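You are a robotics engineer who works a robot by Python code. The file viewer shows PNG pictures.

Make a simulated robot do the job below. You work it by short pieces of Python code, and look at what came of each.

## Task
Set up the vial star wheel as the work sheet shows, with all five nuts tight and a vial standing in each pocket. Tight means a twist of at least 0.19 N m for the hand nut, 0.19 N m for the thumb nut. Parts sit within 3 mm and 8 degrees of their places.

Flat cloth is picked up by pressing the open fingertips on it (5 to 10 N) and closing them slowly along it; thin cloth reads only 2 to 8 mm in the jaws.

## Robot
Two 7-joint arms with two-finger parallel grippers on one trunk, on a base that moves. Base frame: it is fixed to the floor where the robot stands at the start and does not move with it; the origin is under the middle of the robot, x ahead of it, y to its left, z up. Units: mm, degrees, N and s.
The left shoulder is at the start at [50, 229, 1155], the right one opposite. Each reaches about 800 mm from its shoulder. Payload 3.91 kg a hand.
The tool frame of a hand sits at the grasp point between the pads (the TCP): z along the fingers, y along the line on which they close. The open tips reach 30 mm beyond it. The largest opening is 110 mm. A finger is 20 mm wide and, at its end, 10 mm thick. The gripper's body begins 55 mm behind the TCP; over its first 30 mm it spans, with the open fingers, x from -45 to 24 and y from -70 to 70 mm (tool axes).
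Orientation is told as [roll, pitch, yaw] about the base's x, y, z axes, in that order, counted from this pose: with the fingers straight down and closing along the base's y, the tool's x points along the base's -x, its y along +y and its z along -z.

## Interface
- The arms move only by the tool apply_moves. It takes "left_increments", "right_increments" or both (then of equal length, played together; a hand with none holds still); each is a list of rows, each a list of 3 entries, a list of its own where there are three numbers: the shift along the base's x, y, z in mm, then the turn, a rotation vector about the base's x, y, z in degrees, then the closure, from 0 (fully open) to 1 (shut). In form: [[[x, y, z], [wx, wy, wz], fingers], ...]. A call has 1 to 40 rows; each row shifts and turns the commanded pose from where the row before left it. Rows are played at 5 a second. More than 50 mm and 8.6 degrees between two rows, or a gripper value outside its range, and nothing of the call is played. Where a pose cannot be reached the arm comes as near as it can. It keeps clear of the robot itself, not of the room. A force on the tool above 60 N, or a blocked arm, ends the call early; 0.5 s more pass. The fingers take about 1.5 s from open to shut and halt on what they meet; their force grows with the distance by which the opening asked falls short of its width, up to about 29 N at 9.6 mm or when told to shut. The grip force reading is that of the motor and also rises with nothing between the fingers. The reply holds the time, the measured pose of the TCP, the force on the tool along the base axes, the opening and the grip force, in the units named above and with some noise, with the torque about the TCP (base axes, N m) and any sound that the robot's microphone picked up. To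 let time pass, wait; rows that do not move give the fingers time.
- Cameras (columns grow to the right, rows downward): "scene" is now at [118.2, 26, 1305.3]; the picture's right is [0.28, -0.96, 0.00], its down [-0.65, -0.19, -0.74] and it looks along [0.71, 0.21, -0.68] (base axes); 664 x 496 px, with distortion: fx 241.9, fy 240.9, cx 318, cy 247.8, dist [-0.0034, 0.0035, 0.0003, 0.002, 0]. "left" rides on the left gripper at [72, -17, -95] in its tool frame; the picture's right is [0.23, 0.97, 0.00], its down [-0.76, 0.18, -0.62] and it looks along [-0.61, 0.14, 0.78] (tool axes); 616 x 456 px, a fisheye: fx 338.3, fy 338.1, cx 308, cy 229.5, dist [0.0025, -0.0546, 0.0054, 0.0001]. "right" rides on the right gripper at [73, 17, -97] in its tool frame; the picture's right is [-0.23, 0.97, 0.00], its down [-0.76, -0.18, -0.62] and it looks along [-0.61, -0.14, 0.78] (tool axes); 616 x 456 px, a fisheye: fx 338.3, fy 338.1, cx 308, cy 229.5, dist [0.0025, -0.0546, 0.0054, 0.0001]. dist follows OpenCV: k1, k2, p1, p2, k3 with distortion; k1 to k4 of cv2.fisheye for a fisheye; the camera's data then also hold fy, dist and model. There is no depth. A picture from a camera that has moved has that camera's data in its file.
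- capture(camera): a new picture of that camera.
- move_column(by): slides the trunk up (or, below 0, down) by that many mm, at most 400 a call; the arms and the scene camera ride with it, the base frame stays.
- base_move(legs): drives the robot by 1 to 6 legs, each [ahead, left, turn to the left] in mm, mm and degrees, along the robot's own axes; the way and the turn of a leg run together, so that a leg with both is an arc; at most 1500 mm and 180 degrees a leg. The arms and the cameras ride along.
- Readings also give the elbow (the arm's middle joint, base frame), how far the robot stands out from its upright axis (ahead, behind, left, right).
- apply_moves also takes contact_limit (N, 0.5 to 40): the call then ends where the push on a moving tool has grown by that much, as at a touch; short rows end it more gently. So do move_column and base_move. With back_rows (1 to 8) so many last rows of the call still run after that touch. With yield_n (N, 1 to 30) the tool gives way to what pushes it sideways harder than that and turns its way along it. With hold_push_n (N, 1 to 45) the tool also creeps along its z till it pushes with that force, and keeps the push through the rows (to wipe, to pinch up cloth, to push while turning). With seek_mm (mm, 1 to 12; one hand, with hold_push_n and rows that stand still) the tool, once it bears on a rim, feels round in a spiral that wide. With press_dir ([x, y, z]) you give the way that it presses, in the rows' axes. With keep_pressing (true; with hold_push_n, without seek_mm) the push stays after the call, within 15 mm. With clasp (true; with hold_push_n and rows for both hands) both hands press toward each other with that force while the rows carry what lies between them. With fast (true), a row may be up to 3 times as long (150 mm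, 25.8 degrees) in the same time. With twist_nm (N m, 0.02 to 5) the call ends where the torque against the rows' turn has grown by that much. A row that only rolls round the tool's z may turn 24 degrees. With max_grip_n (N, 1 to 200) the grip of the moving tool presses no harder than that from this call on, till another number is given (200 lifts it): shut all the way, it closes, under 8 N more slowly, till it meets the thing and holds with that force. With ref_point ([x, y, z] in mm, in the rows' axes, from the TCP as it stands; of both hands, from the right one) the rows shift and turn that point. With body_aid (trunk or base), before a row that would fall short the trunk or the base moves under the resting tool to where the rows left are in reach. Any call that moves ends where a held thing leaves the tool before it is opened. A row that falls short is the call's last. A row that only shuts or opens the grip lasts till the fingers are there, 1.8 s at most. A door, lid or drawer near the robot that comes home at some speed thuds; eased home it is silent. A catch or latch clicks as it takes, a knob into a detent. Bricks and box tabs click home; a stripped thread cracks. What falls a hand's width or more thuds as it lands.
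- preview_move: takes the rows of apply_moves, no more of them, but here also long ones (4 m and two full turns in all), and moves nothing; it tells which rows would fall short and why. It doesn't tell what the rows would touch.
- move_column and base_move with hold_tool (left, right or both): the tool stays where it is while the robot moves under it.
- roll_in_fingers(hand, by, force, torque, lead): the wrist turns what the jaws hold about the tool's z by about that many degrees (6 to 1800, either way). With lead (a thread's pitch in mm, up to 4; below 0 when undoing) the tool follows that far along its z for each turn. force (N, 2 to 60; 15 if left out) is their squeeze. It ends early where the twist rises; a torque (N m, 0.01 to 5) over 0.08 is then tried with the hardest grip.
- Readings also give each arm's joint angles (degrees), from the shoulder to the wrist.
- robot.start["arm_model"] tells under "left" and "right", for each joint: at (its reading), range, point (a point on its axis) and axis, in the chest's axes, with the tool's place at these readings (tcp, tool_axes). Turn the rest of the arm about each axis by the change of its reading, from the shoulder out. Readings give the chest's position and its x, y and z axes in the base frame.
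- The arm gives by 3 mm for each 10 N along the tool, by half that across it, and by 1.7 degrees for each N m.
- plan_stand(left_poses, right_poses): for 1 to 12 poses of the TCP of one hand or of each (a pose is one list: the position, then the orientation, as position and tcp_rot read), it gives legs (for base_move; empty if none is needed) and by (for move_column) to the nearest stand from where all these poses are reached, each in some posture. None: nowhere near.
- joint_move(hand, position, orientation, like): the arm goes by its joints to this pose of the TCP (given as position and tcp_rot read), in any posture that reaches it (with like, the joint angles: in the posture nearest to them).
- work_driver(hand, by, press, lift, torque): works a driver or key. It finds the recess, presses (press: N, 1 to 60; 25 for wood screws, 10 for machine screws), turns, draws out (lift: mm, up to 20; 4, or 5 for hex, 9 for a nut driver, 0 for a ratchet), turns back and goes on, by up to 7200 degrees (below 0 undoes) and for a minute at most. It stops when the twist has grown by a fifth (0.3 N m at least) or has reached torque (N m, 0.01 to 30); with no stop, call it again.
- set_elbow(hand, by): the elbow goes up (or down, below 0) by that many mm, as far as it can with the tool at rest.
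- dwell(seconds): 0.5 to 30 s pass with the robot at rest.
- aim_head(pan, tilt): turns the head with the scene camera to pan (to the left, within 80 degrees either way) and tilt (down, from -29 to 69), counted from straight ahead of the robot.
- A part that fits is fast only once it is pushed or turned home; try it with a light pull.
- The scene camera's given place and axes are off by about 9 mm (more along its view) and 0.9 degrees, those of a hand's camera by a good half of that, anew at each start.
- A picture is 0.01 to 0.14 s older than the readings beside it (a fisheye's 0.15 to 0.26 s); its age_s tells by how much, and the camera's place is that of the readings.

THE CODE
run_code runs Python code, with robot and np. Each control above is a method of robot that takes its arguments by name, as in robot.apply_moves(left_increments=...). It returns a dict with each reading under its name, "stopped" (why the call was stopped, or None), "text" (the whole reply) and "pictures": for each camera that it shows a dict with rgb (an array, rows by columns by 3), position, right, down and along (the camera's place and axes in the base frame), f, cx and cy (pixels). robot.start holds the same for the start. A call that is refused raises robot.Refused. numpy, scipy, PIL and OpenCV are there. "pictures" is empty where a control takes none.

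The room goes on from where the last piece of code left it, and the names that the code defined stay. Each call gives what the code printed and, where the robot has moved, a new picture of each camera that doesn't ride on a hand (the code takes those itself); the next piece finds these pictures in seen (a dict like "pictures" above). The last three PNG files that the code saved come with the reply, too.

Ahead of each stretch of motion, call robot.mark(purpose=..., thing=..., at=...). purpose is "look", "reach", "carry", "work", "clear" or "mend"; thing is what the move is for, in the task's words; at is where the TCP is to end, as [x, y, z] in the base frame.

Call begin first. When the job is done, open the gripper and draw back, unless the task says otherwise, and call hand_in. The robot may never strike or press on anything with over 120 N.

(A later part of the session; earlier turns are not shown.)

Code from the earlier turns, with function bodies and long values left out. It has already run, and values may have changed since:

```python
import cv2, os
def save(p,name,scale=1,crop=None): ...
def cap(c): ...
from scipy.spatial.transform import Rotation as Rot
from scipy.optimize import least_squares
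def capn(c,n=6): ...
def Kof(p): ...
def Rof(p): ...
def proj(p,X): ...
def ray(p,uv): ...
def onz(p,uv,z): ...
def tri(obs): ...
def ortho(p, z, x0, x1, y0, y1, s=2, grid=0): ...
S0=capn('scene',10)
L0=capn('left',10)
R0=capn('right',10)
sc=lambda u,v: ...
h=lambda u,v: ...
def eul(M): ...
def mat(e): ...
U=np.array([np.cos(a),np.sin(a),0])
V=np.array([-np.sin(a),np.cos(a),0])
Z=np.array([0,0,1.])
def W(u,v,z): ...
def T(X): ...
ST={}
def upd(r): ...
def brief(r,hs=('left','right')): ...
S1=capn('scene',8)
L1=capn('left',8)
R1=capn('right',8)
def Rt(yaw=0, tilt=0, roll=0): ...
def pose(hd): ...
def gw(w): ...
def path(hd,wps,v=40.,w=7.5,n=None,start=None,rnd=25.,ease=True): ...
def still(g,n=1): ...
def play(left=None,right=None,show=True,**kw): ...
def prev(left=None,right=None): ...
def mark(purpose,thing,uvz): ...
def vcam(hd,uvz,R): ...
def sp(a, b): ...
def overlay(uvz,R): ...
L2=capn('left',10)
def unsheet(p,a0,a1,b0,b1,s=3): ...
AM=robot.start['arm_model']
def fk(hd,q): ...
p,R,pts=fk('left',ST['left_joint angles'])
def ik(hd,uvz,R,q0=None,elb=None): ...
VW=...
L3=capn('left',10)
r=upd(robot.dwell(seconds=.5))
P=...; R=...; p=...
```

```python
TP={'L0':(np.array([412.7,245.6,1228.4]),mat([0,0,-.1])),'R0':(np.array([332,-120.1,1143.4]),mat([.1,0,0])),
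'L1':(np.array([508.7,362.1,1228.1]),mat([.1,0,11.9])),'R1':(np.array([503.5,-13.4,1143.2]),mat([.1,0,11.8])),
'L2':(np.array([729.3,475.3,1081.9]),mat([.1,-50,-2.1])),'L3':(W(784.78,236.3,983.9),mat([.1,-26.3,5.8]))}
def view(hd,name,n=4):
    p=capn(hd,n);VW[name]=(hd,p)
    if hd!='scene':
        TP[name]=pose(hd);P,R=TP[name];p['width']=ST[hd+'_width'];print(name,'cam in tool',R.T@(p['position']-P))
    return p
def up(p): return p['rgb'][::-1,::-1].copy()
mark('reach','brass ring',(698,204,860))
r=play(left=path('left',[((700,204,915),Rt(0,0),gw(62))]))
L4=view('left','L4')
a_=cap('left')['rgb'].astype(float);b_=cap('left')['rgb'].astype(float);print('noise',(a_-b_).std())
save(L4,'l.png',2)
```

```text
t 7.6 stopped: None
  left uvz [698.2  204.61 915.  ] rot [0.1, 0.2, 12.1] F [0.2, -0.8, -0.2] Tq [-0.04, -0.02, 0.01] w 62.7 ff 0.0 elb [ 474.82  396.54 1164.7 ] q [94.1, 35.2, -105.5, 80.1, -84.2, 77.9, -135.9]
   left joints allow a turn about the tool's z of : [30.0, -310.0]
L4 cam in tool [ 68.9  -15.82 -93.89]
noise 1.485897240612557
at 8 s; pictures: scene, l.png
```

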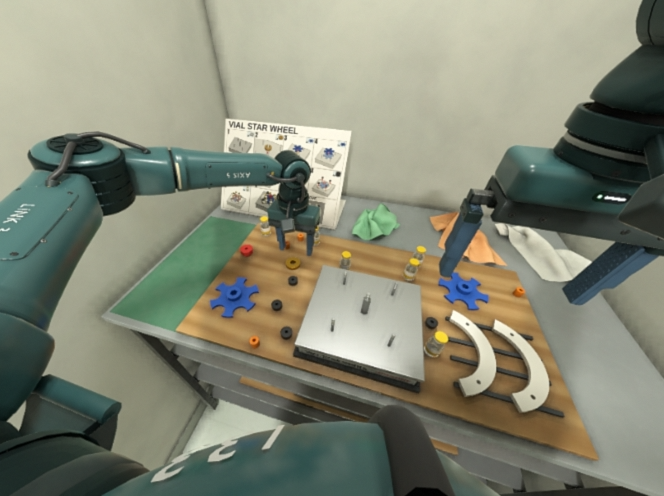

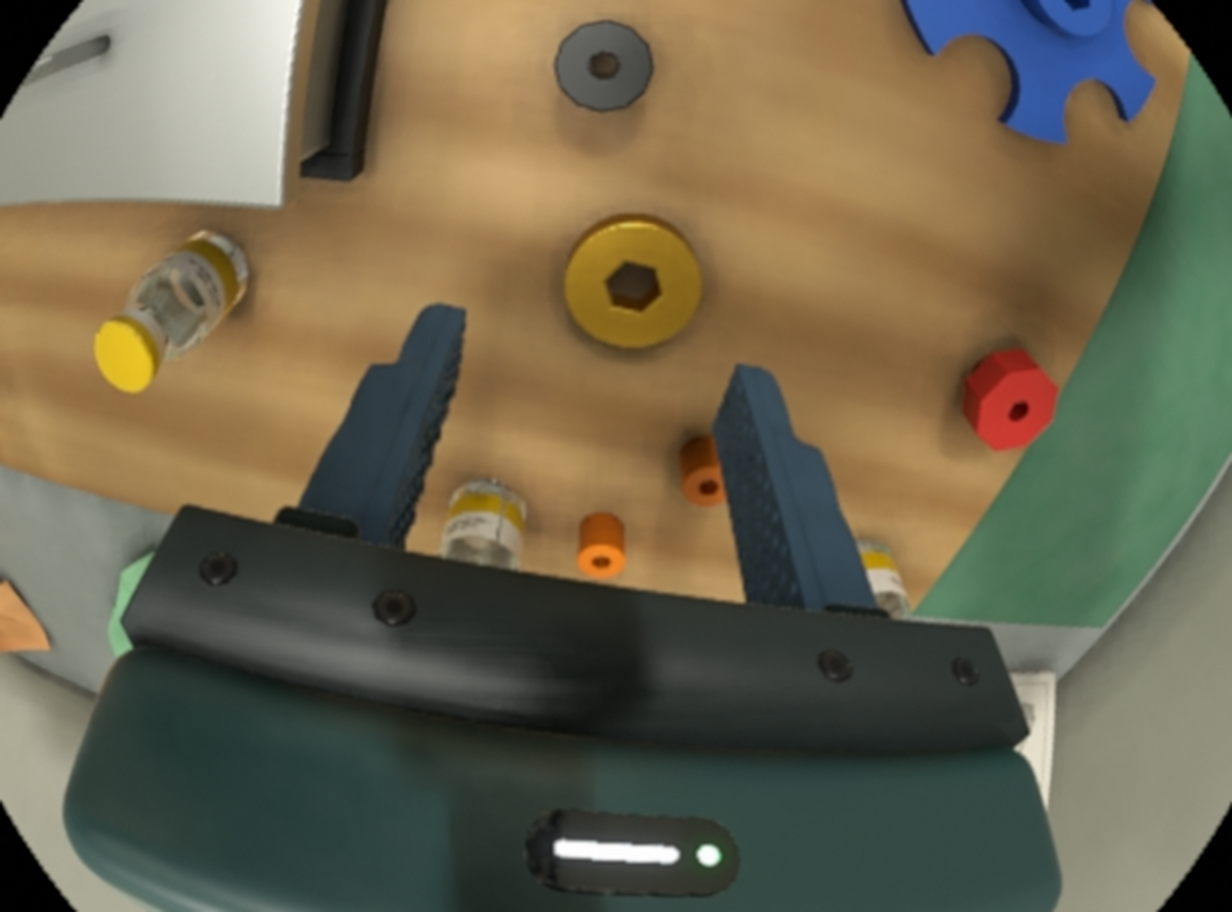

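```python
OB={ # name: kind, uvz of centre, radius
'ring':('brass',(698,204,834),20),'red':('red',(711,365,838),15),
'sp1':('or',(468,204,838),9),'sp2':('or',(758,248,838),9),'sp3':('or',(805,217,838),9),'sp4':('or',(751,-339,838),9),
'tn1':('bk',(507,148,835),12),'tn2':('bk',(563,195,835),12),'tn3':('bk',(642,184,835),12),'tn4':('bk',(620,-137,835),12),
'v1':('ye',(794,332,884),11),'v2':('ye',(799,176,884),11),'v3':('ye',(720,67,884),11),'v4':('ye',(742,-91,884),11),'v5':('ye',(794,-113,884),11),'v6':('ye',(555,-130,884),11)}
def score(im,kind):
    im=im.astype(float)+1;R,G,B=im[...,0],im[...,1],im[...,2]
    if kind=='ye': return np.clip(((G-B)/G-.42)/.4,0,1)*np.clip((G/R-.6)/.1,0,1)*np.clip((G-90)/40,0,1)
    if kind=='brass': return np.clip(((G-B)/G-.42)/.4,0,1)
    if kind=='or': return np.clip(((R-G)/R-.24)/.26,0,1)*np.clip(((R-B)/R-.5)/.2,0,1)
    if kind=='red': return np.clip(((R-G)/R-.25)/.5,0,1)
    if kind=='bk': return np.clip(1-((R-B)/R-.0)/.5,0,1)*np.clip((170-R)/40,0,1)
    if kind=='blue': return np.clip(((B-R)/(B+R)+.25)/.7,0,1)
def blob(p,X,rad,kind,k=6,ex=2.6):
    c=proj(p,X)[0];d=np.linalg.norm(X-p['position']);rp=rad/d*p['f']
    H,Wd=p['rgb'].shape[:2]
    if not(4<c[0]<Wd-4 and 4<c[1]<H-4): return None
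    hw=int(rp*ex+7);x0=int(c[0])-hw;y0=int(c[1])-hw
    pad=cv2.copyMakeBorder(p['rgb'],200,200,200,200,cv2.BORDER_CONSTANT,value=(200,160,110))
    cr=cv2.resize(pad[y0+200:y0+200+2*hw+1,x0+200:x0+200+2*hw+1],None,fx=k,fy=k,interpolation=cv2.INTER_CUBIC)
    m=(score(cr,kind)>.5).astype(np.uint8)
    m=cv2.morphologyEx(m,cv2.MORPH_OPEN,np.ones((k,k),np.uint8)) if k%2 else cv2.morphologyEx(m,cv2.MORPH_OPEN,np.ones((k+1,k+1),np.uint8))
    cs,_=cv2.findContours(m,cv2.RETR_EXTERNAL,cv2.CHAIN_APPROX_NONE)
    best=None
    for q in cs:
        hl=cv2.convexHull(q);M=cv2.moments(hl)
        if M['m00']<.35*np.pi*(rp*k)**2: continue
        cc=np.array([M['m10'],M['m01']])/M['m00'];dd=np.linalg.norm(cc/k-hw)
        if best is None or dd<best[0]: best=(dd,cc,hl)
    if best is None: return None
    cv2.polylines(cr,[best[2]],True,(0,255,255),1)
    return (best[1]+.5)/k-.5+[x0,y0],cr,(best[2][:,0]+.5)/k-.5+[x0,y0]
def sheet_(tiles,n=16,s=90):
    out=[]
    for lab,im in tiles:
        im=cv2.resize(im,(s,s),interpolation=cv2.INTER_AREA);cv2.putText(im,lab,(1,10),0,.38,(255,255,255),2);cv2.putText(im,lab,(1,10),0,.38,(0,0,0),1);out.append(im)
    while len(out)%n: out.append(np.zeros((s,s,3),np.uint8))
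    return np.vstack([np.hstack(out[i:i+n]) for i in range(0,len(out),n)])
DET={};tiles=[]
for vn,(hd,p) in VW.items():
    for on,(kind,c,rad) in OB.items():
        b=blob(p,W(*c),rad,kind)
        if b is not None: DET[vn,on]=b[0];tiles.append((vn+on,b[1]))
save(sheet_(tiles,12,115),'s.png')
```

```text
at 8 s; pictures: s.png
```

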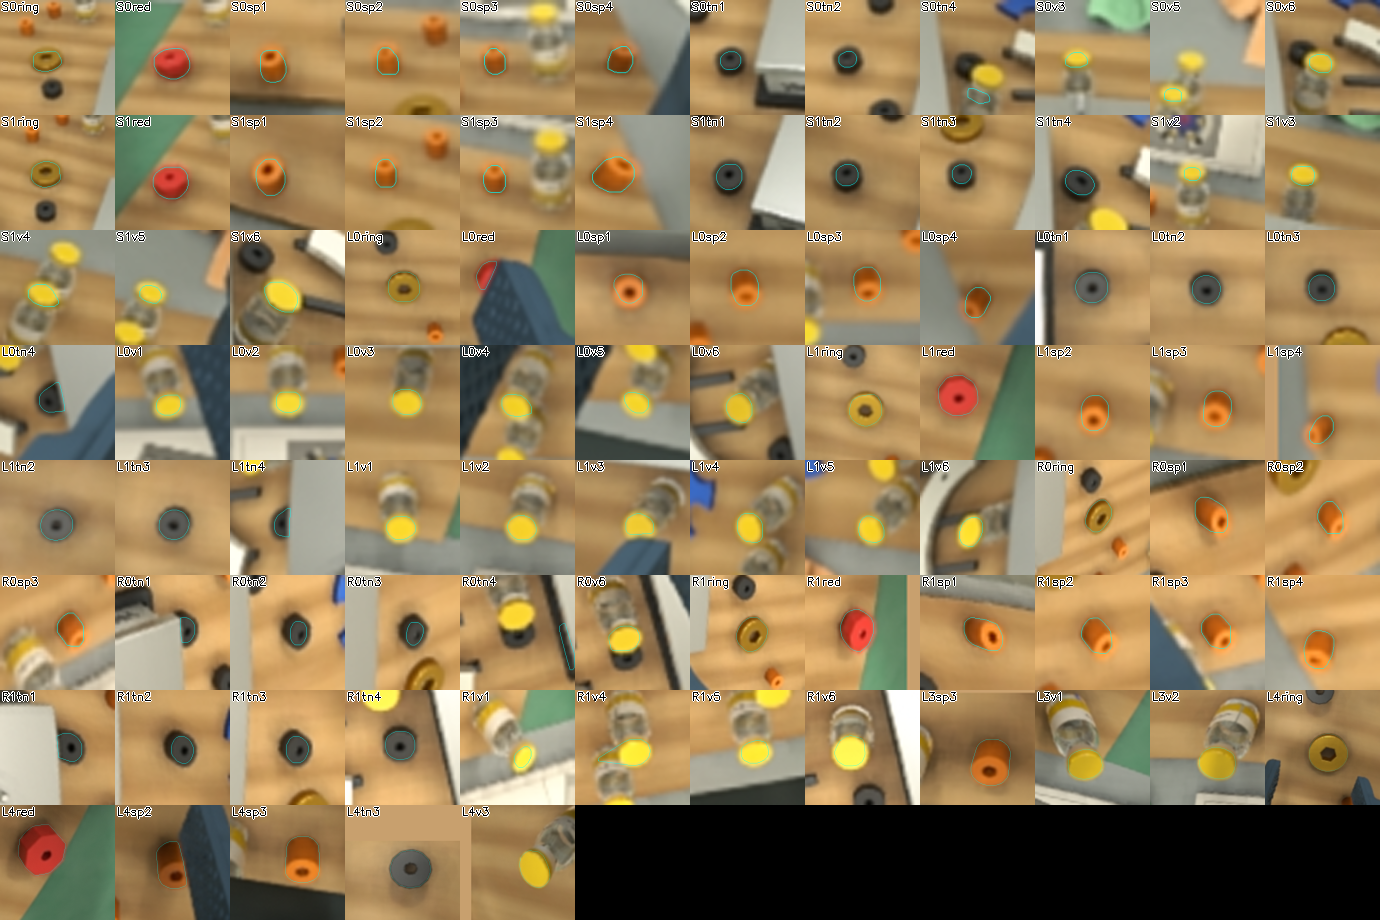

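```python
for k in [('S0','tn4'),('S0','v5'),('L0','red'),('L0','tn4'),('L1','tn4'),('L1','v3'),('R0','tn1'),('R0','tn4'),('L4','sp2'),('R1','tn1'),('L1','sp4'),('R1','v1')]: DET.pop(k,None)
NM={'left':(np.array([72,-17,-95.]),Rof(dict(right=[0.2269,0.9739,0],down=[-0.7624,0.1774,-0.6223],along=[-0.606,0.1415,0.7828]))),
    'right':(np.array([73,17,-97.]),Rof(dict(right=[-0.2277,0.9737,0],down=[-0.7615,-0.1779,-0.6233],along=[-0.6069,-0.1422,0.782])))}
def mk(p,pos,M):
    q=dict(p);q.update(position=pos,right=M[:,0],down=M[:,1],along=M[:,2]);return q
def corr(vn,off,mode,dv=None):
    hd,p=VW[vn]
    if hd=='scene' or mode=='cam':
        M=Rof(p);pos=p['position']
        if hd=='scene': pos=pos+M@off[:3]
        else: pos=pos+M@NM[hd][1].T@off[:3]
    else:
        P,R=TP[vn];M=R@NM[hd][1];pos=P+R@(NM[hd][0]+off[:3])
    M=M@Rot.from_rotvec(np.radians(off[3:])).as_matrix()
    if dv is not None:
        pos=pos+dv[:3];M=Rot.from_rotvec(np.radians(dv[3:])).as_matrix()@M
    return mk(p,pos,M)
def BA(mode,sv=(.3,.05),verbose=True):
    names=sorted({o for v,o in DET if sum(1 for k in DET if k[1]==o)>=2});vs=sorted({v for v,o in DET});cams=['scene','left','right']
    X0=[]
    for o in names: X0.append(tri([(VW[v][1],DET[v,oo]) for v,oo in DET if oo==o])[0])
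    x0=np.r_[np.zeros(18),np.zeros(6*len(vs)),np.ravel(X0)]
    byv={v:[o for vv,o in DET if vv==v and o in names] for v in vs}
    def un(x): return {c:x[6*i:6*i+6] for i,c in enumerate(cams)},{v:x[18+6*i:24+6*i] for i,v in enumerate(vs)},dict(zip(names,x[18+6*len(vs):].reshape(-1,3)))
    def f(x,det=False):
        of,dv,X=un(x);e=[];D={}
        for v in vs:
            if not byv[v]: continue
            p=corr(v,of[VW[v][0]],mode,dv[v]);d=proj(p,[X[o] for o in byv[v]])-np.array([DET[v,o] for o in byv[v]])
            D[v]=dict(zip(byv[v],d.round(1).tolist()));e.append(d.ravel()/.3)
        if det: return D,np.concatenate(e)*.3
        for c in cams: e.append(of[c]/(np.r_[[6]*3,[.6]*3] if c=='scene' else np.r_[[3.5]*3,[.35]*3]))
        for v in vs: e.append(dv[v]/(np.r_[[sv[0]]*3,[sv[1]]*3]*(3 if VW[v][0]=='scene' else 1)))
        return np.concatenate(e)
    s=least_squares(f,x0,loss='soft_l1',f_scale=1.5);of,dv,X=un(s.x);D,e=f(s.x,True)
    sd=np.sqrt(np.diag(np.linalg.pinv(s.jac.T@s.jac)))
    print(mode,'cost',round(s.cost,1),'rms',e.std().round(2))
    if verbose:
        for i,c in enumerate(cams): print(c,of[c],'sd',sd[6*i:6*i+6])
        for v in vs: print(v,dv[v],{o:d for o,d in D.get(v,{}).items() if max(map(abs,d))>.7})
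        for o in names: print(o,T(X[o]).round(1),end='; ')
        print()
    return of,dv,X
A1=BA('cam');A2=BA('tcp')
```

```text
cam cost 36.6 rms 0.17
scene [-0.36 -8.43 -5.62 -0.18  0.51 -0.23] sd [2.53 2.82 1.66 0.21 0.18 0.2 ]
left [  5.64   2.59 -12.69   0.03   0.57   0.45] sd [1.88 2.25 1.62 0.1  0.08 0.15]
right [ 0.15  1.81 -0.84  0.05  0.2   0.08] sd [2.06 2.54 1.84 0.2  0.16 0.15]
L0 [ 0.29  0.12  0.02  0.03 -0.08  0.02] {}
L1 [-0.32 -0.03  0.07 -0.02  0.04 -0.01] {}
L3 [-0.11 -0.07 -0.09 -0.    0.02 -0.01] {}
L4 [ 0.15 -0.03 -0.02  0.   -0.    0.  ] {}
R0 [-0.   -0.1  -0.18 -0.05  0.03 -0.07] {}
R1 [-0.02  0.11  0.19  0.06 -0.02  0.07] {}
S0 [-0.23  0.25 -0.08  0.01  0.03 -0.01] {}
S1 [ 0.29 -0.18  0.25 -0.04 -0.04  0.  ] {}
red [702.6 355.  845.2]; ring [700.8 216.6 834.3]; sp1 [467.1 212.9 837.7]; sp2 [761.5 258.1 839.2]; sp3 [806.4 230.6 839.1]; sp4 [ 764.6 -345.2  835.3]; tn1 [503.9 157.6 842.2]; tn2 [561.  203.8 842.8]; tn3 [639.1 193.6 843.1]; tn4 [ 615.  -134.5  840.6]; v1 [797.5 340.6 891.7]; v2 [802.2 185.4 888.5]; v3 [720.9  78.  888.1]; v4 [749.3 -90.5 880.8]; v5 [ 797.  -104.8  885.8]; v6 [ 555.6 -134.3  885.5]; 
tcp cost 38.8 rms 0.17
scene [ -0.13  -6.5  -10.2   -0.33   0.52  -0.42] sd [2.48 2.97 1.77 0.21 0.18 0.19]
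left [  9.72   2.46 -12.84   0.08   0.43   0.12] sd [2.18 2.16 1.7  0.09 0.1  0.14]
right [ 4.53  0.23 -3.44  0.13  0.2  -0.14] sd [2.44 2.42 1.97 0.2  0.16 0.15]
L0 [ 0.16  0.28  0.02  0.07 -0.04  0.06] {}
L1 [-0.15 -0.26  0.09 -0.09  0.01 -0.05] {}
L3 [-0.17 -0.02 -0.06 -0.    0.02 -0.  ] {}
L4 [ 0.18  0.01 -0.1   0.01 -0.    0.  ] {}
R0 [-0.    0.03 -0.13 -0.01  0.02 -0.03] {}
R1 [-0.02 -0.04  0.16  0.01 -0.02  0.04] {'v6': [-0.1, 0.9]}
S0 [-0.11  0.01 -0.03 -0.02 -0.01 -0.03] {}
S1 [ 0.08  0.    0.22 -0.02  0.01  0.03] {}
red [694.7 352.6 846.1]; ring [693.3 214.6 835.6]; sp1 [460.2 210.4 839.5]; sp2 [753.7 256.2 840.1]; sp3 [798.6 228.8 840.1]; sp4 [ 758.3 -345.5  838.1]; tn1 [497.3 155.4 843.7]; tn2 [553.9 201.6 844.4]; tn3 [631.7 191.5 844.6]; tn4 [ 608.6 -135.8  843. ]; v1 [792.1 339.6 888.7]; v2 [795.3 184.  888.2]; v3 [713.5  76.6 890. ]; v4 [742.7 -91.4 882.5]; v5 [ 790.5 -105.6  887.4]; v6 [ 549.8 -135.8  887.3];
at 8 s; pictures: none, as the robot has not moved
```

```python
def toolcam(hd,off):
    return mk(L1,NM[hd][0]+off[:3],NM[hd][1]@Rot.from_rotvec(np.radians(off[3:])).as_matrix())
def zoom(p,x0,y0,x1,y1,k,pts=(),gam=1.,ticks=10):
    im=cv2.resize(p['rgb'][y0:y1,x0:x1],None,fx=k,fy=k,interpolation=cv2.INTER_CUBIC)
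    if gam!=1: im=(255*(im/255.)**gam).astype(np.uint8)
    for col,ps in pts:
        for q in np.atleast_2d(ps): cv2.drawMarker(im,(int(round((q[0]-x0+.5)*k-.5)),int(round((q[1]-y0+.5)*k-.5))),col,cv2.MARKER_CROSS,7,1)
    if ticks:
        for x in range(-(-x0//ticks)*ticks,x1,ticks):
            c=int((x-x0+.5)*k);cv2.line(im,(c,0),(c,6),(255,255,255),1);cv2.putText(im,str(x),(c-12,18),0,.38,(255,255,255),1)
        for y in range(-(-y0//ticks)*ticks,y1,ticks):
            c=int((y-y0+.5)*k);cv2.line(im,(0,c),(6,c),(255,255,255),1);cv2.putText(im,str(y),(8,c+4),0,.38,(255,255,255),1)
    return im
def tips(w): return [[x,s*(w/2+d),30] for x in(10,-10) for s in(1,-1) for d in(0,10)]
def fz(p,hd,w,off,boxes):
    pts=[((255,0,0),proj(toolcam(hd,np.zeros(6)),tips(w))),((0,255,0),proj(toolcam(hd,off),tips(w)))]
    return np.hstack([zoom(p,*b,8,pts,.7) for b in boxes])
save(np.vstack([fz(L1,'left',110.1,A1[0]['left'],[(125,130,205,200),(380,178,460,248)]),fz(L4,'left',62.7,A1[0]['left'],[(175,135,255,205),(335,168,415,238)])]),'l.png')
save(fz(R1,'right',110,A1[0]['right'],[(135,178,215,248),(410,128,490,198)]),'r.png')
```

```text
at 8 s; pictures: l.png, r.png
```

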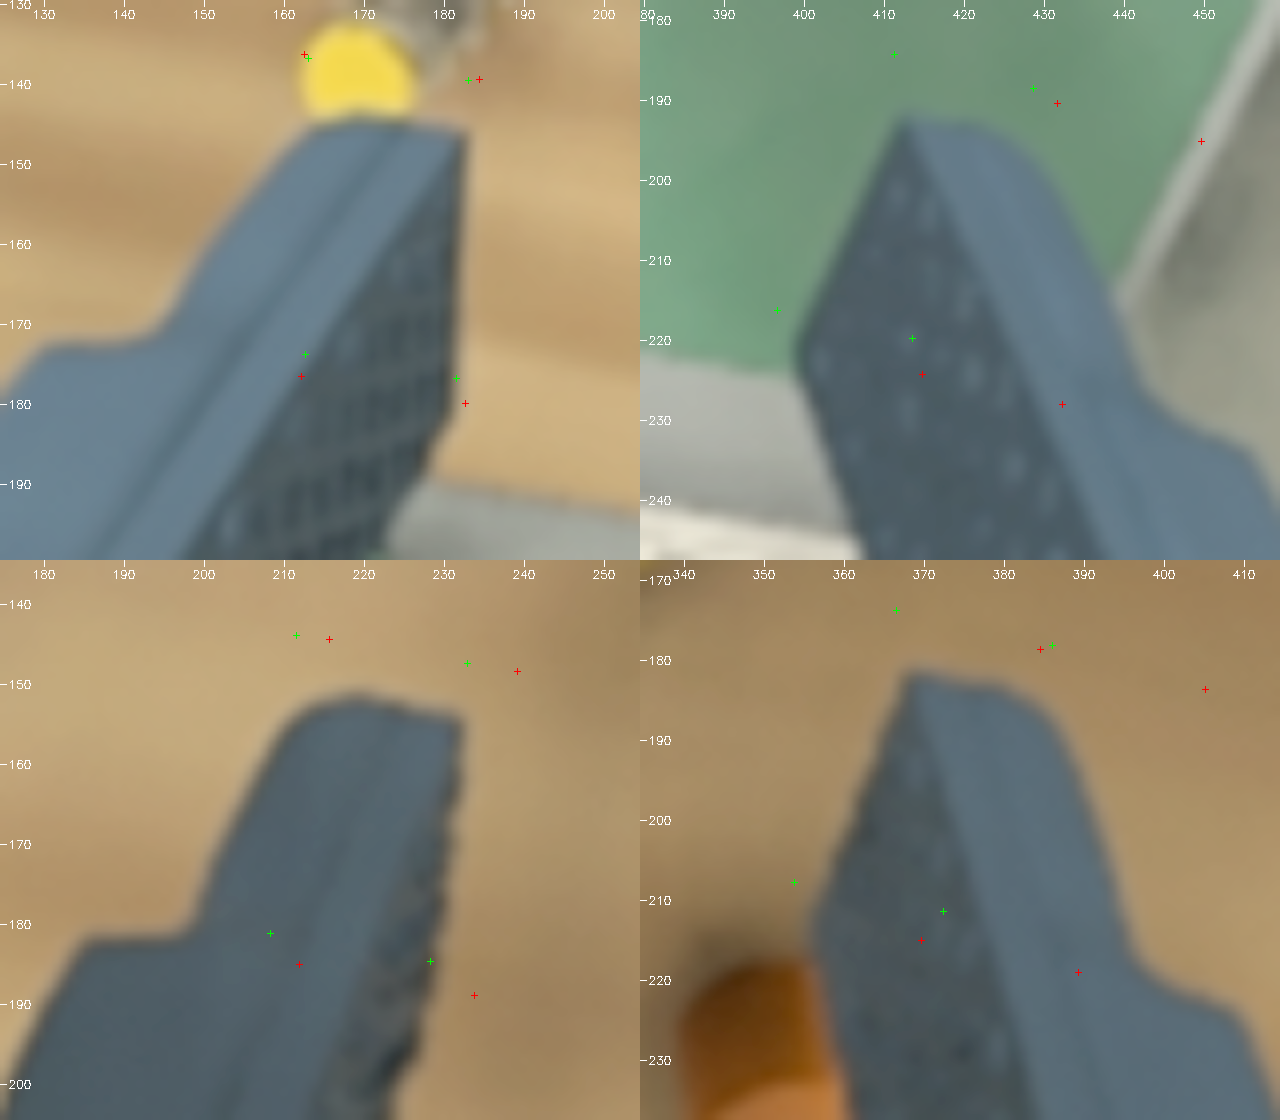

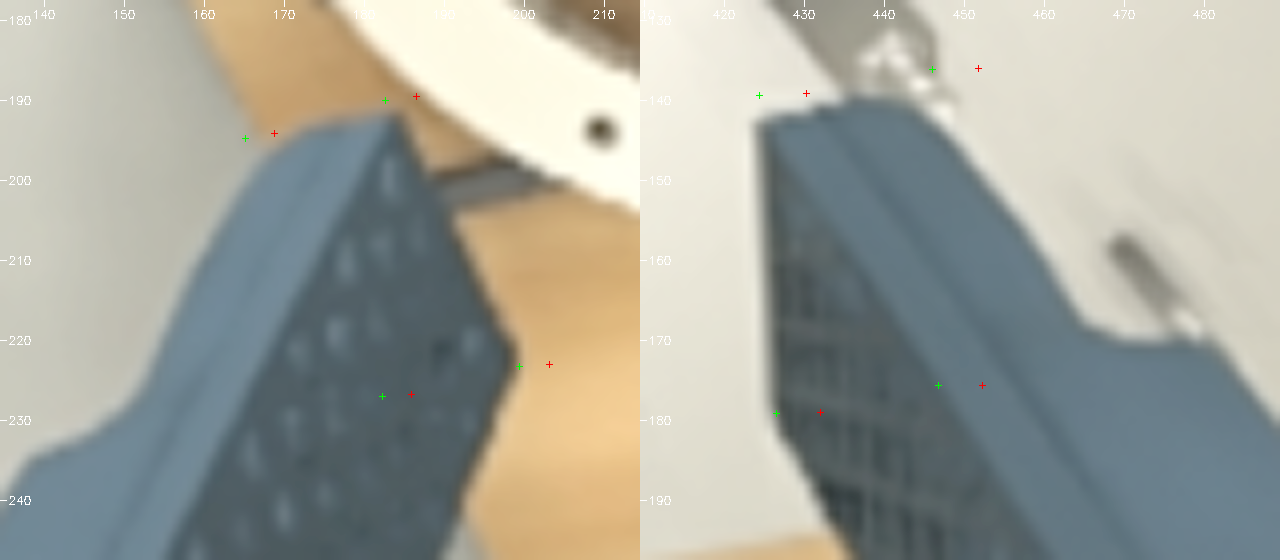

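```python
FING=[('left',110.1,-1,1,(183.0,145.6)),('left',110.1,-1,-1,(181.3,181.0)),('left',110.1,1,1,(412.3,191.5)),('left',110.1,1,-1,(398.5,221.8)),
('left',62.7,-1,1,(232.6,154.2)),('left',62.7,1,1,(367.8,181.0)),('left',62.7,1,-1,(355.3,213.0)),
('right',110,-1,1,(184.0,191.3)),('right',110,-1,-1,(199.6,222.3)),('right',110,1,1,(423.7,142.6)),('right',110,1,-1,(426.3,180.0))]
def BA(mode,sv=(.3,.05),verbose=True,skip=()):
    vs=sorted({v for v,o in DET if v not in skip})
    names=sorted({o for v,o in DET if sum(1 for k in DET if k[1]==o and k[0] in vs)>=2});cams=['scene','left','right']
    X0=[tri([(VW[v][1],DET[v,oo]) for v,oo in DET if oo==o and v in vs])[0] for o in names]
    x0=np.r_[np.zeros(18),np.zeros(6*len(vs)),np.ravel(X0),9.5,30,0]
    byv={v:[o for vv,o in DET if vv==v and o in names] for v in vs}
    def un(x): return {c:x[6*i:6*i+6] for i,c in enumerate(cams)},{v:x[18+6*i:24+6*i] for i,v in enumerate(vs)},dict(zip(names,x[18+6*len(vs):-3].reshape(-1,3)))
    def f(x,det=False):
        of,dv,X=un(x);e=[];D={}
        for v in vs:
            if not byv[v]: continue
            p=corr(v,of[VW[v][0]],mode,dv[v]);d=proj(p,[X[o] for o in byv[v]])-np.array([DET[v,o] for o in byv[v]])
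            D[v]=dict(zip(byv[v],d.round(1).tolist()));e.append(d.ravel()/.3)
        fe=np.array([proj(toolcam(hd,of[hd]),[sx*x[-3],sy*(w/2+x[-1]),x[-2]])[0]-uv for hd,w,sy,sx,uv in FING])
        if det: return D,np.concatenate(e)*.3,fe
        e.append(fe.ravel()/.5);e.append([(x[-3]-10)/1,(x[-2]-30)/1.,x[-1]/.3])
        for c in cams: e.append(of[c]/(np.r_[[8]*3,[.6]*3] if c=='scene' else np.r_[[6]*3,[.35]*3]))
        for v in vs: e.append(dv[v]/(np.r_[[sv[0]]*3,[sv[1]]*3]*(3 if VW[v][0]=='scene' else 1)))
        return np.concatenate(e)
    s=least_squares(f,x0,loss='soft_l1',f_scale=1.5);of,dv,X=un(s.x);D,e,fe=f(s.x,True)
    sd=np.sqrt(np.diag(np.linalg.pinv(s.jac.T@s.jac)))
    print(mode,'cost',round(s.cost,1),'rms',e.std().round(2),'finger',s.x[-3:],'rms',fe.std().round(2))
    if verbose:
        for i,c in enumerate(cams): print(c,of[c],'sd',sd[6*i:6*i+6])
        for v in vs: print(v,dv[v],{o:d for o,d in D.get(v,{}).items() if max(map(abs,d))>.7})
        for o in names: print(o,T(X[o]).round(1),end='; ')
        print()
    return of,dv,X
A1=BA('cam');A2=BA('tcp');A3=BA('tcp',(1,.05))
```

```text
cam cost 39.0 rms 0.17 finger [ 9.5  29.42  0.26] rms 0.22
scene [-1.09 -8.43 -6.43 -0.32  0.64 -0.46] sd [1.6  2.07 1.22 0.19 0.16 0.15]
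left [  7.71   2.05 -11.4    0.04   0.51   0.2 ] sd [0.47 0.26 0.98 0.11 0.08 0.08]
right [ 1.16  2.82 -2.51  0.04 -0.04 -0.19] sd [0.46 0.34 0.99 0.13 0.09 0.08]
L0 [ 0.35  0.12  0.04  0.02 -0.12  0.01] {}
L1 [-0.47  0.08  0.1   0.    0.06 -0.  ] {}
L3 [-0.19 -0.   -0.09  0.    0.03 -0.  ] {}
L4 [ 0.23 -0.18  0.03 -0.01 -0.01 -0.01] {}
R0 [ 0.05 -0.16 -0.11 -0.04  0.01 -0.11] {}
R1 [-0.04  0.13  0.02  0.05  0.    0.06] {}
S0 [-0.2   0.17  0.04  0.    0.01 -0.03] {}
S1 [ 0.23 -0.11  0.07 -0.05 -0.01  0.02] {}
red [700.3 353.6 843.6]; ring [698.7 215.3 833.4]; sp1 [464.9 211.  837.7]; sp2 [759.5 257.  837.7]; sp3 [804.6 229.7 837.7]; sp4 [ 765.4 -347.8  835. ]; tn1 [501.8 155.9 842.3]; tn2 [558.8 202.2 842.5]; tn3 [637.1 192.2 842.3]; tn4 [ 613.7 -135.8  841.1]; v1 [796.5 340.2 888.7]; v2 [800.7 184.6 886.9]; v3 [719.2  77.1 887.4]; v4 [748.1 -91.3 881. ]; v5 [ 795.9 -105.5  886. ]; v6 [ 554.3 -135.3  886.2]; 
tcp cost 40.8 rms 0.18 finger [ 9.52 28.71  0.38] rms 0.19
scene [-0.55 -8.73 -7.44 -0.38  0.57 -0.5 ] sd [1.63 2.15 1.28 0.19 0.16 0.15]
left [  7.89   2.31 -12.38   0.05   0.43   0.09] sd [0.47 0.34 1.15 0.09 0.1  0.08]
right [ 1.29  2.49 -3.89  0.15  0.08 -0.24] sd [0.48 0.32 1.16 0.13 0.08 0.07]
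L0 [ 0.27  0.41 -0.02  0.09 -0.06  0.09] {}
L1 [-0.14 -0.28  0.1  -0.1   0.01 -0.05] {}
L3 [-0.33  0.06 -0.13  0.01  0.04  0.  ] {}
L4 [ 0.29  0.01  0.02  0.   -0.01  0.  ] {}
R0 [ 0.01  0.09 -0.08  0.01  0.01 -0.03] {}
R1 [-0.09 -0.26  0.11 -0.01 -0.    0.02] {}
S0 [ 0.    0.16 -0.   -0.01 -0.02 -0.02] {}
S1 [ 0.03 -0.15  0.12 -0.04  0.02  0.02] {}
red [696.7 352.2 845.9]; ring [695.1 214.4 835.9]; sp1 [462.5 210.  840.3]; sp2 [755.6 256.  840.1]; sp3 [800.5 228.6 840.2]; sp4 [ 760.3 -344.4  839.2]; tn1 [499.3 155.1 844.9]; tn2 [556.  201.3 845. ]; tn3 [633.7 191.3 845. ]; tn4 [ 610.5 -134.9  844.5]; v1 [793.6 339.2 889.3]; v2 [796.8 183.9 888.9]; v3 [715.4  76.8 890.2]; v4 [744.  -90.6 883.9]; v5 [ 791.7 -104.7  888.7]; v6 [ 551.8 -134.9  888.7]; 
tcp cost 30.6 rms 0.16 finger [ 9.48 29.95  0.16] rms 0.2
scene [-0.99 -7.19 -5.87 -0.36  0.65 -0.52] sd [2.62 2.97 2.44 0.22 0.19 0.16]
left [  7.62   2.58 -10.42   0.01   0.35   0.06] sd [0.53 0.42 1.2  0.14 0.14 0.09]
right [ 1.1   2.5  -1.93  0.07  0.06 -0.22] sd [0.52 0.41 1.16 0.17 0.12 0.08]
L0 [ 0.82  1.86  0.    0.02 -0.02  0.04] {}
L1 [-0.42 -0.85  0.44 -0.02 -0.01 -0.02] {}
L3 [-1.07 -0.04 -0.31  0.    0.02 -0.  ] {}
L4 [ 0.98 -0.04 -0.09  0.01  0.    0.01] {}
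R0 [-0.02  0.33 -0.55  0.01  0.01 -0.03] {}
R1 [-0.25 -0.78  0.37 -0.01 -0.    0.02] {'v6': [-0.0, 0.8]}
S0 [-0.23  0.49  0.38 -0.02 -0.03 -0.03] {}
S1 [ 0.29 -0.29  0.77 -0.04  0.03  0.03] {}
red [697.8 352.2 843.6]; ring [696.1 214.2 833.8]; sp1 [463.5 210.1 837.7]; sp2 [756.6 255.8 838.1]; sp3 [801.4 228.4 838.2]; sp4 [ 761.  -345.3  837.7]; tn1 [500.4 155.2 842.1]; tn2 [556.8 201.1 842.9]; tn3 [634.7 191.2 842.8]; tn4 [ 611.4 -135.6  842.4]; v1 [794.3 339.  887.6]; v2 [797.7 183.6 886.9]; v3 [716.4  76.6 888.2]; v4 [745.1 -91.2 881.9]; v5 [ 792.7 -105.3  886.9]; v6 [ 552.5 -135.3  886.8];
at 8 s; pictures: none, as the robot has not moved
```

```python
OFF=A3[0];DV=A3[1]
def C(vn,dv=False): return corr(vn,OFF[VW[vn][0]],'tcp',DV.get(vn) if dv else None)
def top(p,u,v,z,half=30,s=8,grid=10,marks=(),gam=1.,hv=None):
    hv=hv or half;H=int(2*half*s);Wd=int(2*hv*s)
    vv,uu=np.meshgrid(v+hv-(np.arange(Wd)+.5)/s,u+half-(np.arange(H)+.5)/s)
    uv=proj(p,uu.reshape(-1,1)*U+vv.reshape(-1,1)*V+z*Z).astype(np.float32)
    im=cv2.remap(p['rgb'],uv[:,0].reshape(H,Wd),uv[:,1].reshape(H,Wd),cv2.INTER_CUBIC)
    if gam!=1: im=(255*(im/255.)**gam).astype(np.uint8)
    px=lambda a,b:(int(round((v+hv-b)*s-.5)),int(round((u+half-a)*s-.5)))
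    if grid:
        for a in np.arange(np.ceil((u-half)/grid)*grid,u+half,grid):
            cv2.putText(im,str(int(a)),(2,px(a,0)[1]+4),0,.38,(255,0,255),1)
            for b in np.arange(np.ceil((v-hv)/grid)*grid,v+hv,grid): cv2.drawMarker(im,px(a,b),(255,0,255),cv2.MARKER_CROSS,4,1)
        for b in np.arange(np.ceil((v-hv)/grid)*grid,v+hv,grid): cv2.putText(im,str(int(b)),(px(0,b)[0]-12,12),0,.38,(255,0,255),1)
    for m in marks:
        m=np.array(m)
        if m.ndim==1: cv2.circle(im,px(m[0],m[1]),int(m[2]*s),(0,255,255),1,cv2.LINE_AA);cv2.drawMarker(im,px(m[0],m[1]),(0,255,255),cv2.MARKER_CROSS,8,1)
        else: cv2.polylines(im,[np.array([px(*q[:2]) for q in m])],True,(0,255,255),1,cv2.LINE_AA)
    return im
def samp(p,X,fn):
    uv=proj(p,X.reshape(-1,3)).astype(np.float32)
    im=cv2.remap(p['rgb'].astype(np.float32),uv[:,0].reshape(X.shape[:-1]),uv[:,1].reshape(X.shape[:-1]),cv2.INTER_CUBIC)
    return fn(im)
lum=lambda im:im@np.array([.3,.59,.11])
def edges(p,u,v,z,r0,r1,fn=lum,sign=0,angs=None):
    """radial edge points (u,v) of strongest gradient"""
    angs=np.radians(np.arange(0,360,4) if angs is None else angs);rs=np.arange(r0,r1,.05)
    uu=u+np.outer(np.cos(angs),rs);vv=v+np.outer(np.sin(angs),rs)
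    I=samp(p,uu[...,None]*U+vv[...,None]*V+z*Z,fn)
    from scipy.ndimage import gaussian_filter1d
    g=gaussian_filter1d(I,5,axis=1,order=1,mode='nearest');g=np.abs(g) if sign==0 else g*sign
    i=g.argmax(1);k=np.arange(len(angs))
    return np.c_[uu[k,i],vv[k,i]],g[k,i]*20
def fitpoly(E,n,c0=None):
    c=E.mean(0) if c0 is None else np.array(c0);best=None
    def f(x):
        d=E-x[:2];r=np.hypot(*d.T)
        if n==0: return r-x[2]
        t=(np.degrees(np.arctan2(d[:,1],d[:,0]))-x[3]+180/n)%(360/n)-180/n
        return r*np.cos(np.radians(t))-x[2]
    for t0 in([0] if n==0 else np.arange(0,360/n,90/n)):
        s=least_squares(f,[*c,np.hypot(*(E-c).T).mean(),t0],loss='soft_l1',f_scale=.15)
        if best is None or s.cost<best.cost: best=s
    x=best.x.copy()
    if n: x[3]=(x[3]+180/n)%(360/n)-180/n
    return x,np.median(np.abs(best.fun))  # centre, apothem, direction of a flat's normal
def polypts(x,n): return [(x[0]+x[2]/np.cos(np.pi/n)*np.cos(np.radians(x[3]+180/n+360/n*i)),x[1]+x[2]/np.cos(np.pi/n)*np.sin(np.radians(x[3]+180/n+360/n*i))) for i in range(n)]
ims=[]
for vn in('L4','L1','L0'):
    p=C(vn,True)
    for z in(838,):
        E,g=edges(p,697.5,214.5,z,4,11,sign=1);x,e=fitpoly(E,6);print(vn,z,x,e)
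        ims.append(top(p,697,214,z,28,8,marks=[polypts(x,6)]))
save(np.hstack(ims),'l.png')
save(np.vstack([np.hstack([top(C(v,True),575,12,878,90,3.5,20) for v in('L0','L1')]),np.hstack([top(C(v,True),575,12,878,90,3.5,20) for v in('R1','S1')])]),'s.png')
```

```text
L4 838 [696.22 214.29   7.38  -0.89] 0.09658247957761068
L1 838 [695.94 213.96   7.08  10.33] 0.34329493363245245
L0 838 [696.03 214.3    6.62  -4.17] 0.4667966051321528
at 8 s; pictures: l.png, s.png
```

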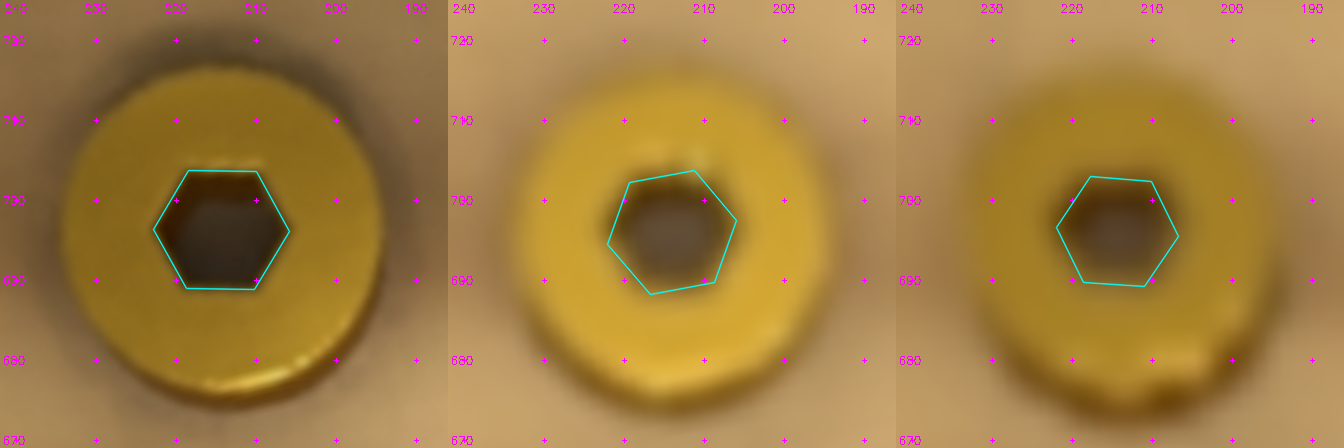

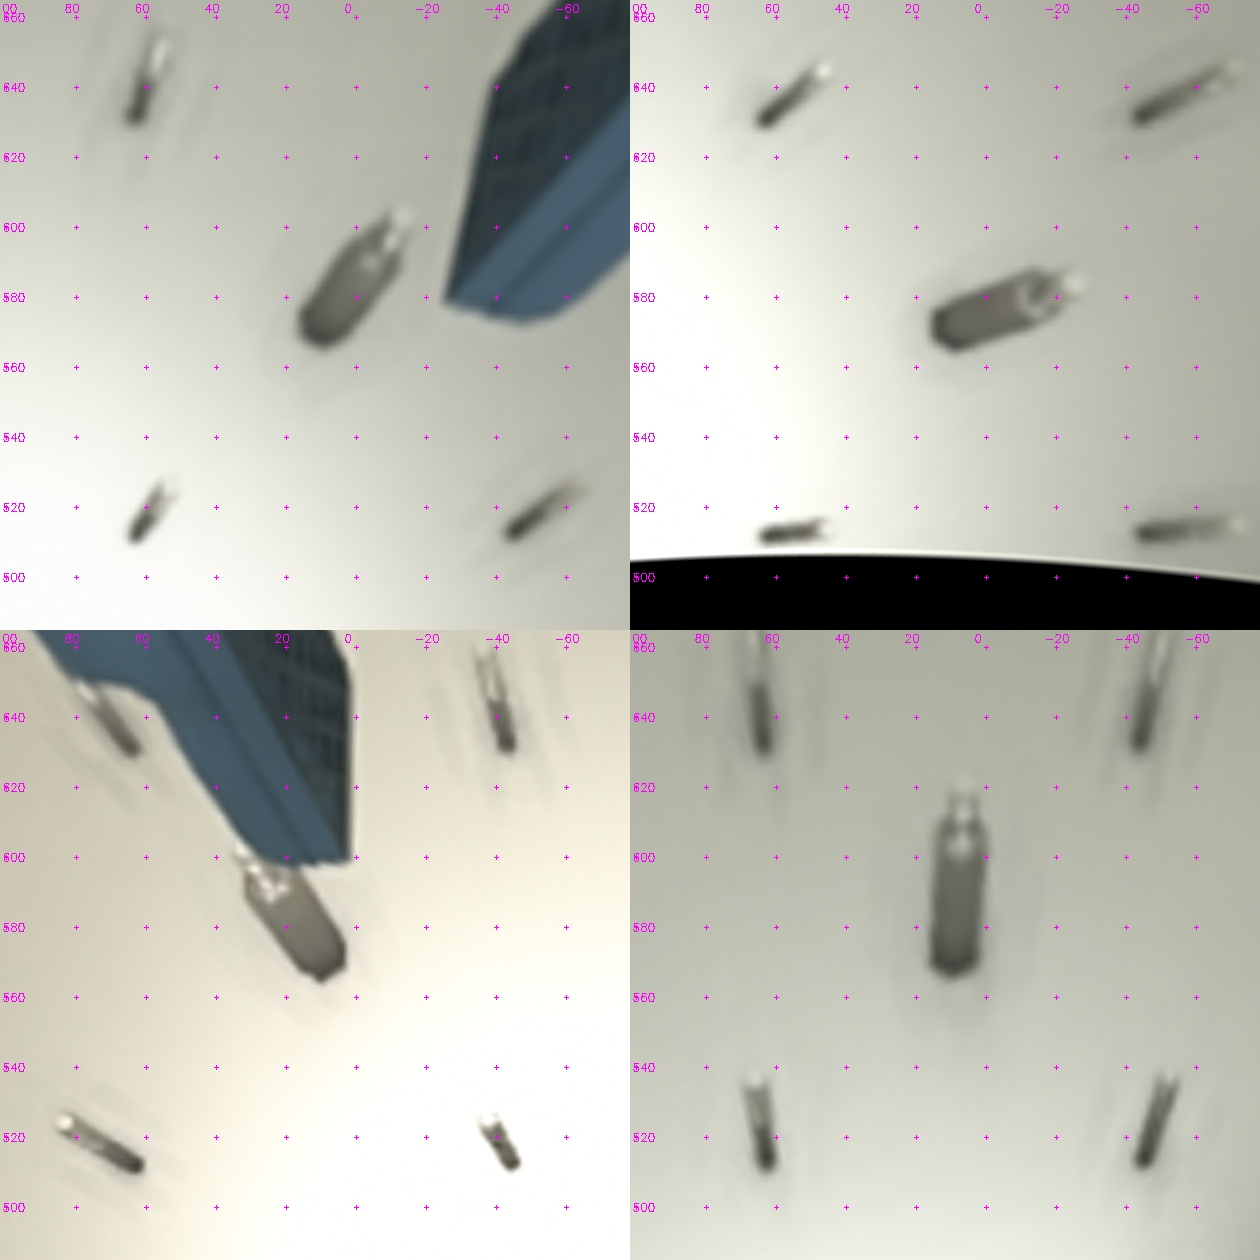

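```python
mark('reach','brass ring',(695.3,214.5,862))
r=play(left=path('left',[((695.8,214,885),Rt(0),gw(56)),((695.8,214.3,862),None,gw(52))],v=18,rnd=8))
```

```text
t 9.5 stopped: None
  left uvz [696.34 214.61 863.  ] rot [-0.1, 0.3, 12.1] F [0.2, -0.2, 0.1] Tq [0.07, 0.01, 0.03] w 52.4 ff 0.3 elb [ 474.2   395.04 1139.9 ] q [88.8, 35.3, -106.8, 78.3, -87.1, 72.8, -137.1]
   left joints allow a turn about the tool's z of : [30.0, -310.0]
at 9 s; pictures: scene
```

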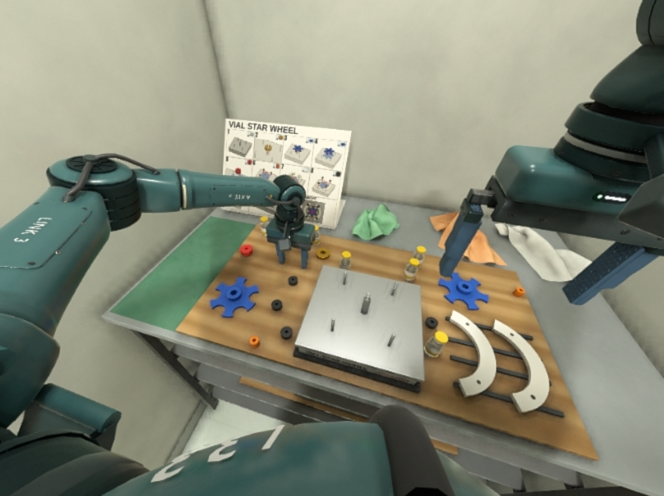

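```python
L5=view('left','L5');p=C('L5')
E,g=edges(p,696,214.5,838,4,11,sign=1);x,e=fitpoly(E,6);print(x,e)
save(L5,'l.png',2);save(top(p,696,214,838,35,10,marks=[polypts(x,6),(x[0],x[1],20)]),'s.png')
```

```text
L5 cam in tool [ 71.08 -16.94 -94.1 ]
[694.33 214.71   7.73   4.61] 0.8795106251042641
at 9 s; pictures: l.png, s.png
```

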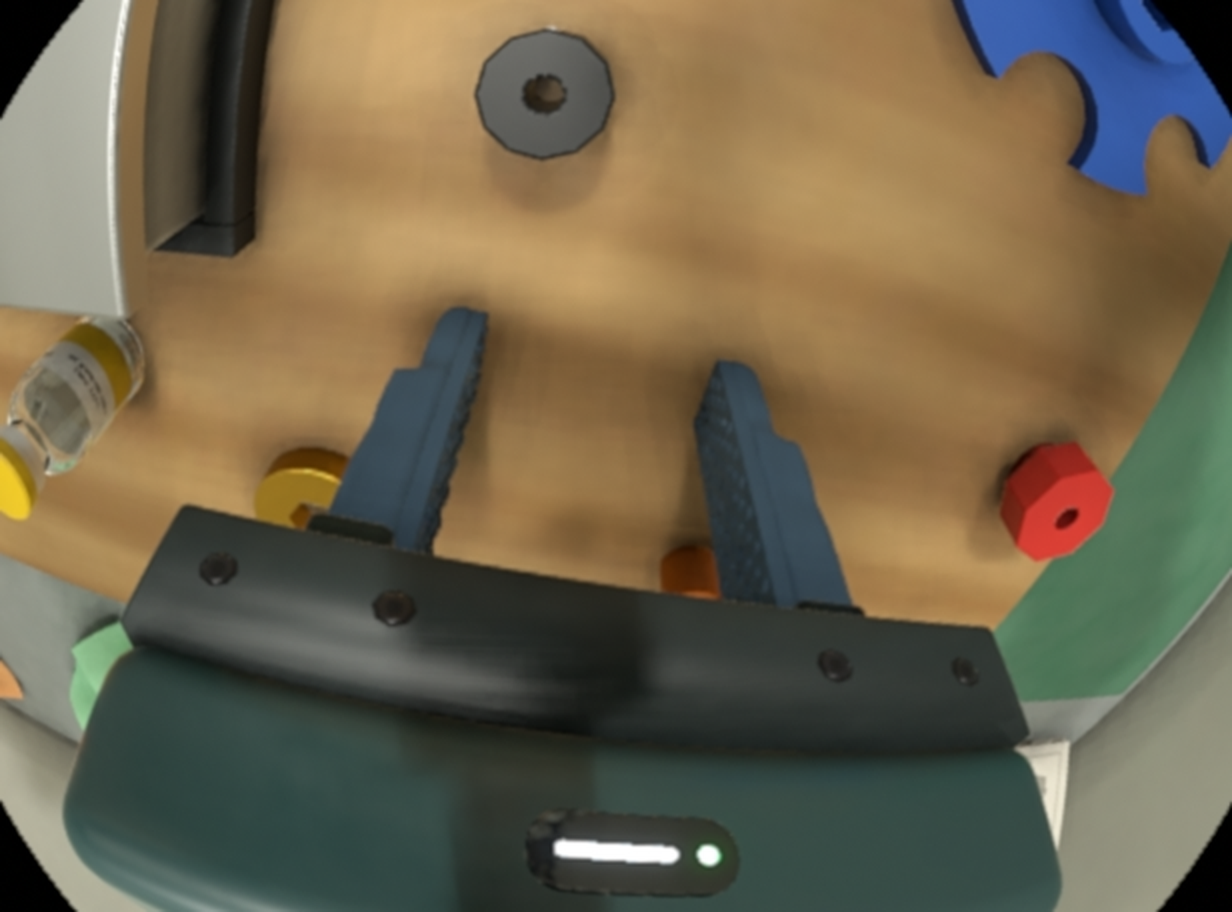

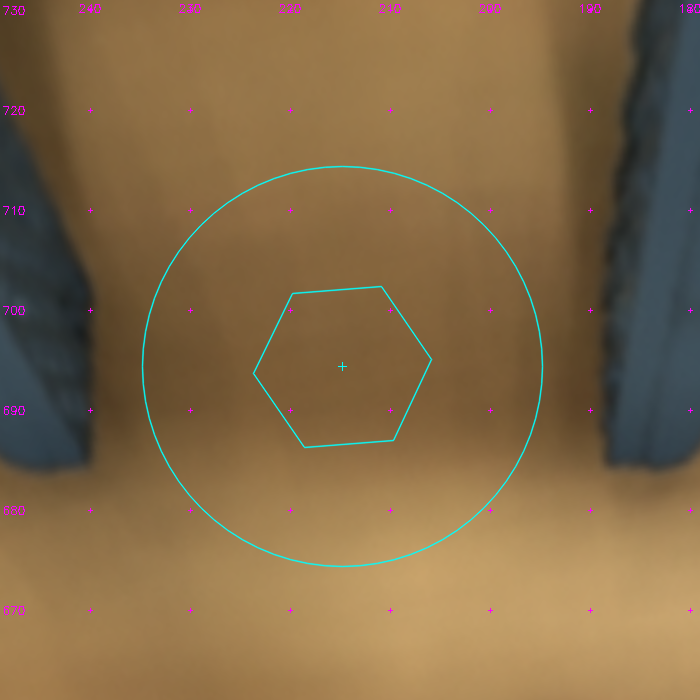

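```python
print(r['text'])
S2=view('scene','S2',8)
save(np.hstack([top(C('S1'),700,190,838,150,2.2,50),top(C('S2'),700,190,838,150,2.2,50)]),'s.png')
save(top(C('L5'),745,150,838,45,8),'l.png')
R2=view('right','R2');save(R2,'r.png',2)
```

```text
clock: 9.5
left_position: [636.5, 354.7, 863.0]
left_tcp_rot: [-0.1, 0.3, 12.1]
left_force: [0.2, -0.2, 0.1]
left_ft_torque: [0.07, 0.01, 0.03]
left_width: 52.4
left_finger_force: 0.3
left_joint angles: [88.8, 35.3, -106.8, 78.3, -87.1, 72.8, -137.1]
left_elbow: [381.7, 485.0, 1139.9]
right_position: [503.8, -13.4, 1143.4]
right_tcp_rot: [0.1, 0.0, 11.8]
right_force: [0.7, -0.5, -1.0]
right_ft_torque: [0.02, -0.01, 0.0]
right_width: 110.0
right_finger_force: 0.1
right_joint angles: [97.7, 34.0, -61.3, 117.2, -67.4, 115.4, -89.9]
right_elbow: [540.7, -278.3, 1196.1]
left joints allow a turn about the tool's z of: [30.0, -310.0]
trunk travel left (down, up): [-375.0, 128.0]
robot x, y, heading: [160.5, 37.0, 11.8]
stands out: [586.0, 295.0, 463.0, 457.0]
chest position: [155.5, 36.2, 1152.4]
chest axes: [[0.9786, 0.2057, 0.0001], [-0.2057, 0.9786, 0.0], [-0.0001, 0.0, 1.0]]
head pan, tilt: [16.3, 42.5]
R2 cam in tool [ 72.27  16.09 -97.97]
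at 9 s; pictures: s.png, l.png, r.png
```

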